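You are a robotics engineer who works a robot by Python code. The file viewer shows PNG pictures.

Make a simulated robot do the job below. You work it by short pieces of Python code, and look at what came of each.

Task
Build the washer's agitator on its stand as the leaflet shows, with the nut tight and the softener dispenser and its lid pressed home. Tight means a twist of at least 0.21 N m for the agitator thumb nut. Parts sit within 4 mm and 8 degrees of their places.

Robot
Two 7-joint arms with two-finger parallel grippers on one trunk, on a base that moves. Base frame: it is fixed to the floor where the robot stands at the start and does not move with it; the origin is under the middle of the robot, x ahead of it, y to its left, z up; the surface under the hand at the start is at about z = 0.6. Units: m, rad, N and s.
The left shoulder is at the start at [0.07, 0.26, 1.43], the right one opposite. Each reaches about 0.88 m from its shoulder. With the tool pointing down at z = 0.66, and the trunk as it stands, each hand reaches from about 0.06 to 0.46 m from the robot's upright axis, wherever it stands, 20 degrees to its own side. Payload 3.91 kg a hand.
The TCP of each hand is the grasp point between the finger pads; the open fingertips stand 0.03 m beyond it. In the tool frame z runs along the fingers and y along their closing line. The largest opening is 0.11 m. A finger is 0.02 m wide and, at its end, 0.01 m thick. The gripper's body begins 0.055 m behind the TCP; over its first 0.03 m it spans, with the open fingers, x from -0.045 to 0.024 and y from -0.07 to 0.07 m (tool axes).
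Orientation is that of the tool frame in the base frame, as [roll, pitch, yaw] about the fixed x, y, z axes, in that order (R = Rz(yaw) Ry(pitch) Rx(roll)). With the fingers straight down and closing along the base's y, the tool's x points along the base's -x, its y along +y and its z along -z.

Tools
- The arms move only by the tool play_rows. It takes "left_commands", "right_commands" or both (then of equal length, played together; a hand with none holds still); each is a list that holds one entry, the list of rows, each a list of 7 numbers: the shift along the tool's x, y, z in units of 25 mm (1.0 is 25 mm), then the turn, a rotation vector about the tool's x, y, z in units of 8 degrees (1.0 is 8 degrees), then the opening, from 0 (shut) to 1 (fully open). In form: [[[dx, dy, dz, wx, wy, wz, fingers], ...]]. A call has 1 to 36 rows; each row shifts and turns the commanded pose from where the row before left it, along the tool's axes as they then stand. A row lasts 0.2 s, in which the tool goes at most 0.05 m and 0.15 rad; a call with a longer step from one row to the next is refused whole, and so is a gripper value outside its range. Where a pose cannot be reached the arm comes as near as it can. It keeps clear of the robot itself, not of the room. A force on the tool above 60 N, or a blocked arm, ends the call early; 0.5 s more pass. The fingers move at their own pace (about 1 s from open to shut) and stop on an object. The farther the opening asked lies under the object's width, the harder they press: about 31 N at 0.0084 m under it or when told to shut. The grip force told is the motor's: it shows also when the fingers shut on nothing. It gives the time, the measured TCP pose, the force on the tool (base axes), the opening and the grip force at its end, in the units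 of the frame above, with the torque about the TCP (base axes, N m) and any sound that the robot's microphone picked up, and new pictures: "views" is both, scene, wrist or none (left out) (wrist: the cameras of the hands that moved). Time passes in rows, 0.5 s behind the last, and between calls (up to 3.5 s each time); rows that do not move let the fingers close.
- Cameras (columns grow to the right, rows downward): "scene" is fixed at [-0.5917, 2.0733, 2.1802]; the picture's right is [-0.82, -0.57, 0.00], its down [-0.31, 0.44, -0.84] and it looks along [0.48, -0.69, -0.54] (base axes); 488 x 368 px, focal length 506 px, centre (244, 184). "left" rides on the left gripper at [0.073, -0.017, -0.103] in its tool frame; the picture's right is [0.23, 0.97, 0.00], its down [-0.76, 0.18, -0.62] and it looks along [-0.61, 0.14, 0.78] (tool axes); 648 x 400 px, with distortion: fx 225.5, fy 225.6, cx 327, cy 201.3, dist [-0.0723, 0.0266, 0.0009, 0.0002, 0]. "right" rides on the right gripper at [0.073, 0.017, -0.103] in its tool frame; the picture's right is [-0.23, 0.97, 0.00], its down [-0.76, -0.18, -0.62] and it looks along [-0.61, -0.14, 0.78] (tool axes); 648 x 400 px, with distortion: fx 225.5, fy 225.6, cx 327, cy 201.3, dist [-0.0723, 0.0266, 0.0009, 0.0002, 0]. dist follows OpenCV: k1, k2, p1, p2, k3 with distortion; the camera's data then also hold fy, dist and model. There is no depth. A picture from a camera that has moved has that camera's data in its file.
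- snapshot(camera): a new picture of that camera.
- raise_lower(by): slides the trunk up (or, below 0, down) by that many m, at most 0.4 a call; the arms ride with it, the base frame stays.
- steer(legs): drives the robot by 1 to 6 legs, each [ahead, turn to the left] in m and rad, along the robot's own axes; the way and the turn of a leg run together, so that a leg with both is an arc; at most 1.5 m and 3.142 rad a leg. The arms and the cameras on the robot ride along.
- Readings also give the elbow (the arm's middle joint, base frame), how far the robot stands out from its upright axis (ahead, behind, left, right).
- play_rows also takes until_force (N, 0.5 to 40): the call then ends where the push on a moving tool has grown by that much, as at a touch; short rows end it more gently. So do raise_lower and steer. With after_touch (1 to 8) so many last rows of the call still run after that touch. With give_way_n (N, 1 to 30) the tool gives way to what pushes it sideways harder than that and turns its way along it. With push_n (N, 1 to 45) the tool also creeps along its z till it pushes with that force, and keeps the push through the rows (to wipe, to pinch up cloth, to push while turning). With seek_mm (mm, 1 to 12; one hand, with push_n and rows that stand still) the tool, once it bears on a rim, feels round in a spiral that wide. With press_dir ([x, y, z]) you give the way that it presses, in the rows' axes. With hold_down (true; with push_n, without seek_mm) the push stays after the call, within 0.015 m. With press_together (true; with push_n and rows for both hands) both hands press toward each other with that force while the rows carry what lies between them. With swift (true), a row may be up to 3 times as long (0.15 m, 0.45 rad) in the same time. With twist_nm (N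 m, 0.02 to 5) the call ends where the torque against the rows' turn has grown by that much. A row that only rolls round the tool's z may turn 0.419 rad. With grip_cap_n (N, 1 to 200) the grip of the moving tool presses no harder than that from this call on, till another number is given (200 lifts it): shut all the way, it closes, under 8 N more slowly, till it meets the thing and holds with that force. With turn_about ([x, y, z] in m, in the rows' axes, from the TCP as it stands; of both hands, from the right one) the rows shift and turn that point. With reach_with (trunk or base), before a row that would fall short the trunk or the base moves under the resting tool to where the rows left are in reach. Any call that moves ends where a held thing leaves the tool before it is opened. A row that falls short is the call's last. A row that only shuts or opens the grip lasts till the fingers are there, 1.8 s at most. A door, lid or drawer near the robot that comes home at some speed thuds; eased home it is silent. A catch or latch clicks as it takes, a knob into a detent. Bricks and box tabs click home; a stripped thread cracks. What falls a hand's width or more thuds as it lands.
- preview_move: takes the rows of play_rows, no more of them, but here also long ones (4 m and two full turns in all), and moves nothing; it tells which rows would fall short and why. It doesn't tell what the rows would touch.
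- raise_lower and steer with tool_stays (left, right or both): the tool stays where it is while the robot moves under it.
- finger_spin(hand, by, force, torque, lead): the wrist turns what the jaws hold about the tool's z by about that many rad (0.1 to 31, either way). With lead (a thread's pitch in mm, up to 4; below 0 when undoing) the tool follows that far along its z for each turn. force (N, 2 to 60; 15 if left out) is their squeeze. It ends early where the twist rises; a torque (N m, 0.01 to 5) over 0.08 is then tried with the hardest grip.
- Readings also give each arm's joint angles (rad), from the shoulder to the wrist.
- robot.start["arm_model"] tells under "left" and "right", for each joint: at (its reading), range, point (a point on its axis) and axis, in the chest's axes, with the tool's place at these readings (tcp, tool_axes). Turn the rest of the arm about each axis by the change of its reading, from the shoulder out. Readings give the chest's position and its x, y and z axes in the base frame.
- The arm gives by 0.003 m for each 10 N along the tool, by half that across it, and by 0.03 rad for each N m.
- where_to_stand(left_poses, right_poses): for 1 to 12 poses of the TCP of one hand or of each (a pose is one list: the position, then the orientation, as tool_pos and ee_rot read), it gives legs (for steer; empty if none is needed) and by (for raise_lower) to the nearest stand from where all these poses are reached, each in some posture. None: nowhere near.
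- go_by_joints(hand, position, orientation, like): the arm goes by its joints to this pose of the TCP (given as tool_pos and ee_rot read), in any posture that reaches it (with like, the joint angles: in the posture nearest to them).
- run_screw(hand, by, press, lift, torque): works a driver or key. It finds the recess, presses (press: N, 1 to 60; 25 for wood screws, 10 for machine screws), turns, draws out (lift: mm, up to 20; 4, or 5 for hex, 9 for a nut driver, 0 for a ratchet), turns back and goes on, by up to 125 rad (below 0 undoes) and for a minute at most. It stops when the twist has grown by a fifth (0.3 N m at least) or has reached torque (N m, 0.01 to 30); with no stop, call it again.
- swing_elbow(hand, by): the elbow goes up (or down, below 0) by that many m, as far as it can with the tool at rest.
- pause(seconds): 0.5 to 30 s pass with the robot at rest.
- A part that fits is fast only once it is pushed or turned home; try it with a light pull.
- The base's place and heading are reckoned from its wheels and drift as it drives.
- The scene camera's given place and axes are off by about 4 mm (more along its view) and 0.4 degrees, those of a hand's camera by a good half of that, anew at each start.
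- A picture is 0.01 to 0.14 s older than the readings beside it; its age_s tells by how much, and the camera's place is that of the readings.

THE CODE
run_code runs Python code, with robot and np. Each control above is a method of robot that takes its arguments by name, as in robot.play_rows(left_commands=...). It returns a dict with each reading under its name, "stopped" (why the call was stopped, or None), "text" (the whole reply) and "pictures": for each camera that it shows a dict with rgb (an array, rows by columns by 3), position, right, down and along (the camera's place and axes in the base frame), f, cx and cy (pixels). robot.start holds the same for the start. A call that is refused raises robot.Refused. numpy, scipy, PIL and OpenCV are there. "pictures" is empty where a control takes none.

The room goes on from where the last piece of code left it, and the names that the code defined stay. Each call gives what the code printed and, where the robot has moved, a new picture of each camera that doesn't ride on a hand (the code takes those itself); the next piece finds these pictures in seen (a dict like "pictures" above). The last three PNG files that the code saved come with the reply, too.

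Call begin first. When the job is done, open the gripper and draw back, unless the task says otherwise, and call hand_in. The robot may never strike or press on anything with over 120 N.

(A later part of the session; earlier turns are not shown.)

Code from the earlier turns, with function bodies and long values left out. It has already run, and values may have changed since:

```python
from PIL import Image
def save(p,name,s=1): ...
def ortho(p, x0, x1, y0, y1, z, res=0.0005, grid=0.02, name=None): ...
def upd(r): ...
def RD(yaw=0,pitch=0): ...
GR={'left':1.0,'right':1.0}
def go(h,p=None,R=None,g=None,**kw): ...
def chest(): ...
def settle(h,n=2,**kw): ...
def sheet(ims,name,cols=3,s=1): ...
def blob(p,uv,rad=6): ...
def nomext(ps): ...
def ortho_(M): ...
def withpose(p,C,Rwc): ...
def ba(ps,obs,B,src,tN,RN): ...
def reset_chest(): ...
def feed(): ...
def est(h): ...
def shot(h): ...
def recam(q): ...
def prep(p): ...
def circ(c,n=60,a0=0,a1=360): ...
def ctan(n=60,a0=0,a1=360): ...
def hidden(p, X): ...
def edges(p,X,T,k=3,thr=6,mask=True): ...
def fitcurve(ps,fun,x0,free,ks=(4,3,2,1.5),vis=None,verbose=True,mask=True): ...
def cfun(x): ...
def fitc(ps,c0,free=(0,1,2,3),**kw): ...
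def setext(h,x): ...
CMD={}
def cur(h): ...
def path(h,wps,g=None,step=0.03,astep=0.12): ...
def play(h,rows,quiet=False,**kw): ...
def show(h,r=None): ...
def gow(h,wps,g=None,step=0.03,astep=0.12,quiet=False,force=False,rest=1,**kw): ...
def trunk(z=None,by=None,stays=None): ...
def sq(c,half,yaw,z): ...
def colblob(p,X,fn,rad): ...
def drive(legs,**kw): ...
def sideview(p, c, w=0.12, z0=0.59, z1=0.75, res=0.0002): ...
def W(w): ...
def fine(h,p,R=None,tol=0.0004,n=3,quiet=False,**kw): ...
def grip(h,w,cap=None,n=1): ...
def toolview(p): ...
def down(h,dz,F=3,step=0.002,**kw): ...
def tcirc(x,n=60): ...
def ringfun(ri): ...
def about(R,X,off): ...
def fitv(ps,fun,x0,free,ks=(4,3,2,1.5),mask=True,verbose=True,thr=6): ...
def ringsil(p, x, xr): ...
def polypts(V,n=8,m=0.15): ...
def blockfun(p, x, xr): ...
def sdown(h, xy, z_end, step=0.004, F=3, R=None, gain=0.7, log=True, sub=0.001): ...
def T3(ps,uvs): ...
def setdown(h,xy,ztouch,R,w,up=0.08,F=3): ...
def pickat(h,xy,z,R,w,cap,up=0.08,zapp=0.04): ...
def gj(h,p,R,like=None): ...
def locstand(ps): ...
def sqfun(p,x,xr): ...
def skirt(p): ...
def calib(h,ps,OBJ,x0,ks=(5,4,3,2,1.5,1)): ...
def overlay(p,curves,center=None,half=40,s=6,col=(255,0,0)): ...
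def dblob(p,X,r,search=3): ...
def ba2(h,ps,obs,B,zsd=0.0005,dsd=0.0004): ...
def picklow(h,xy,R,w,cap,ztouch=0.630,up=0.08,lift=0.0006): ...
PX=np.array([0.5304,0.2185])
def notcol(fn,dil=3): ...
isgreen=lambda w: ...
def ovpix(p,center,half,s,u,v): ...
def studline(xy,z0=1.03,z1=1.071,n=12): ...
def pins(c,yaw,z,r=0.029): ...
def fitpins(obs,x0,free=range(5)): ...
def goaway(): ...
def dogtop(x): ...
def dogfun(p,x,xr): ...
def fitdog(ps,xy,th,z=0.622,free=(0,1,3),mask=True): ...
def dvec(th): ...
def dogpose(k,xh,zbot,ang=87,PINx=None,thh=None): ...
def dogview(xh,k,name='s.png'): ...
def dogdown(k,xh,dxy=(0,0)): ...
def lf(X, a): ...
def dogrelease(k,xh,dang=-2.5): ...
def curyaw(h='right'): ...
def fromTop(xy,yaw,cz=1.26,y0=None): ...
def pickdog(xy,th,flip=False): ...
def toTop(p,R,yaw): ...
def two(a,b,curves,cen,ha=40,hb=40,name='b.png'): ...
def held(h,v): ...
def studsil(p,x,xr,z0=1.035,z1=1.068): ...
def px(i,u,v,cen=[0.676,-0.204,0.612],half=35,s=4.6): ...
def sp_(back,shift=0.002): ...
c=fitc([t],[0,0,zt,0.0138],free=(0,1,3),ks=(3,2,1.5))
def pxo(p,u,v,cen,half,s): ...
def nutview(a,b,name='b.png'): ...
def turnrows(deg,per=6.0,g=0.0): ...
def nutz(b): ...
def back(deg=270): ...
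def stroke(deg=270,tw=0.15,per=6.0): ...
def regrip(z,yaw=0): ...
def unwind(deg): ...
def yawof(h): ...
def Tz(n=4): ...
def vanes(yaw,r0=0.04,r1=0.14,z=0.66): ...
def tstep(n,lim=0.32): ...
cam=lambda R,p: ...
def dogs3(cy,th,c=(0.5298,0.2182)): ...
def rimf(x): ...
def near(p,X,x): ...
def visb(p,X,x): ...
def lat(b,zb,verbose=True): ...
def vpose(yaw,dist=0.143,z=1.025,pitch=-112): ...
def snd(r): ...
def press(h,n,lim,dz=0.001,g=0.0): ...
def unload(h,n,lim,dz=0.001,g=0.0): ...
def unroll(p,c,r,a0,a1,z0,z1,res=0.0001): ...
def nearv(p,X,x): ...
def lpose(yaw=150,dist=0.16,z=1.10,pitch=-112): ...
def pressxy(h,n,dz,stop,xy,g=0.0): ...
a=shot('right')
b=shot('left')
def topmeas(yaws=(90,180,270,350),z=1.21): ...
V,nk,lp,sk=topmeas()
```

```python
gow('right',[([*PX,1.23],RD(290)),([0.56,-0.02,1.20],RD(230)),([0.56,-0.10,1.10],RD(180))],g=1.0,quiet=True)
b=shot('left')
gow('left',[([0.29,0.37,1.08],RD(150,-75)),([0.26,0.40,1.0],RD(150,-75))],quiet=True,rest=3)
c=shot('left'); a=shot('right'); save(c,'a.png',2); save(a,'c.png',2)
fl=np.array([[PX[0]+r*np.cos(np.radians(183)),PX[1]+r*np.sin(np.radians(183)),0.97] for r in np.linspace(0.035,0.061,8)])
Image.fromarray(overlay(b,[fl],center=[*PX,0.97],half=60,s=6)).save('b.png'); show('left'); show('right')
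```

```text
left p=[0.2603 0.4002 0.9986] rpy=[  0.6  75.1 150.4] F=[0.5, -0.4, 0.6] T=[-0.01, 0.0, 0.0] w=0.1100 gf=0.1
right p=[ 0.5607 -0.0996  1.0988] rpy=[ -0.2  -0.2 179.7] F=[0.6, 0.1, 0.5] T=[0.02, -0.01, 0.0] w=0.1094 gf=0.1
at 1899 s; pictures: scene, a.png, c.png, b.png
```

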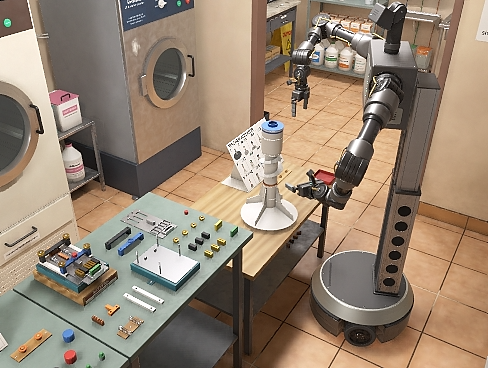

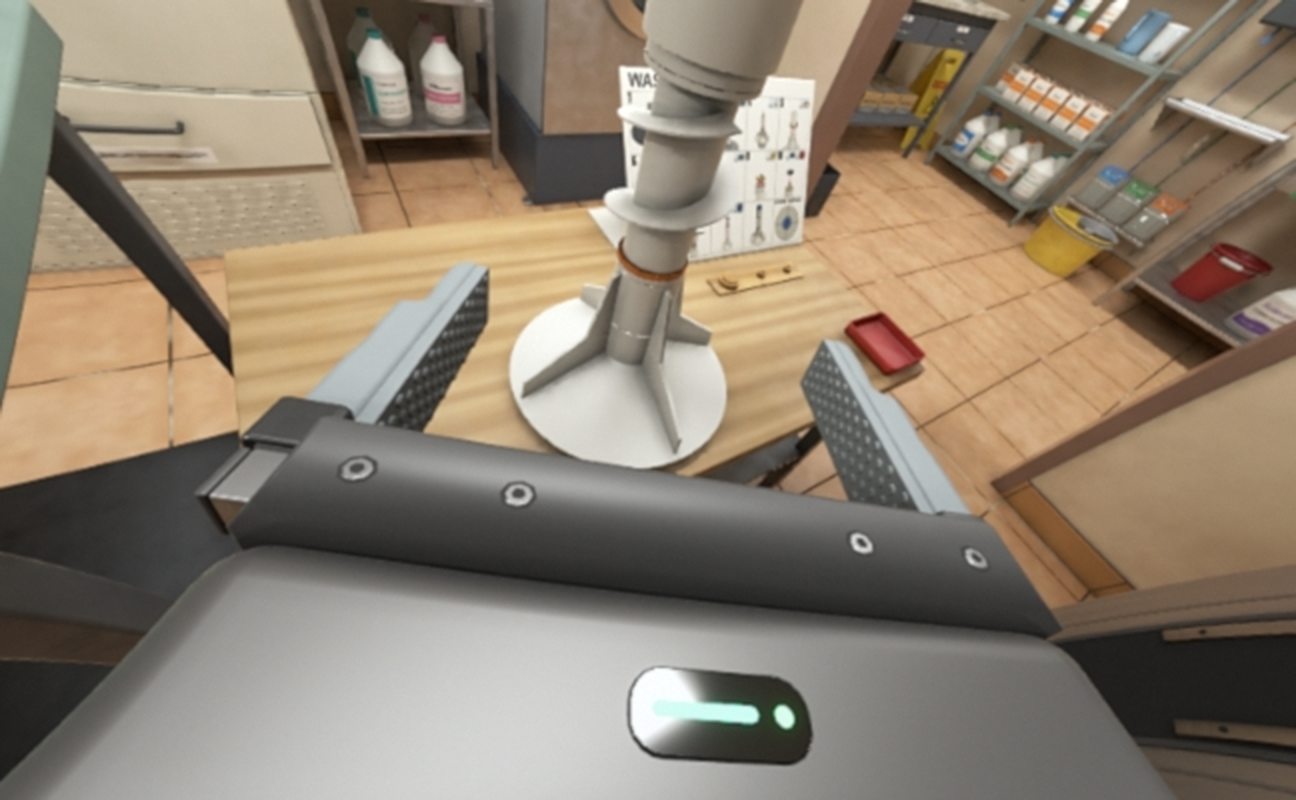

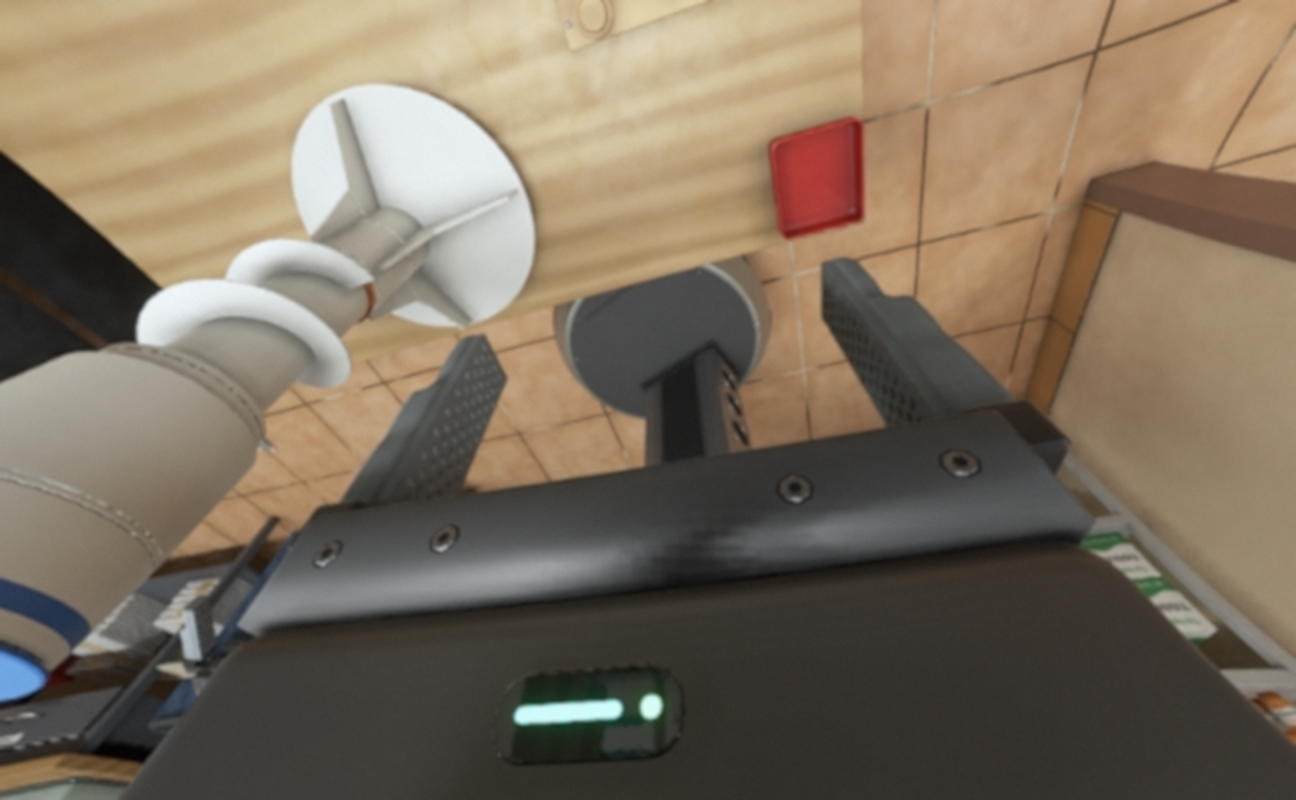

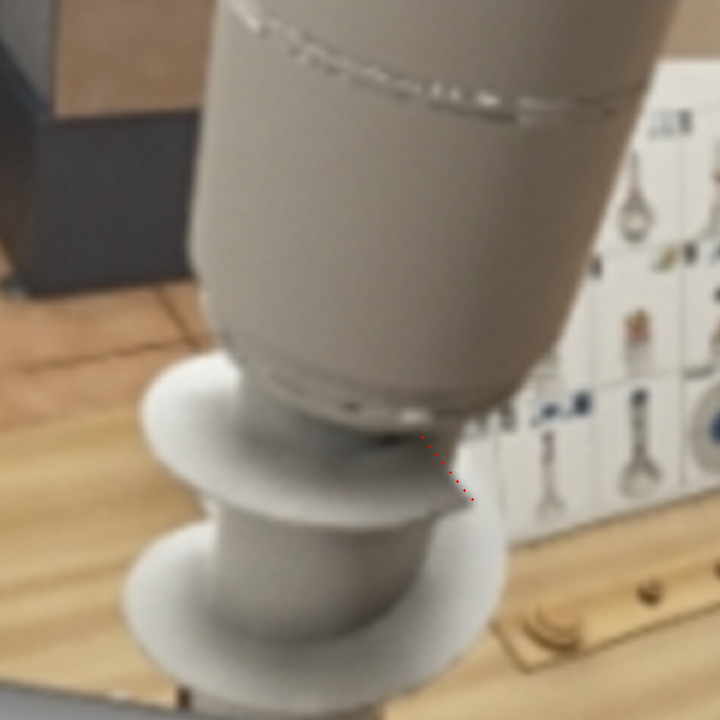

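Request:
hand_in()

```text
Handed in.
```

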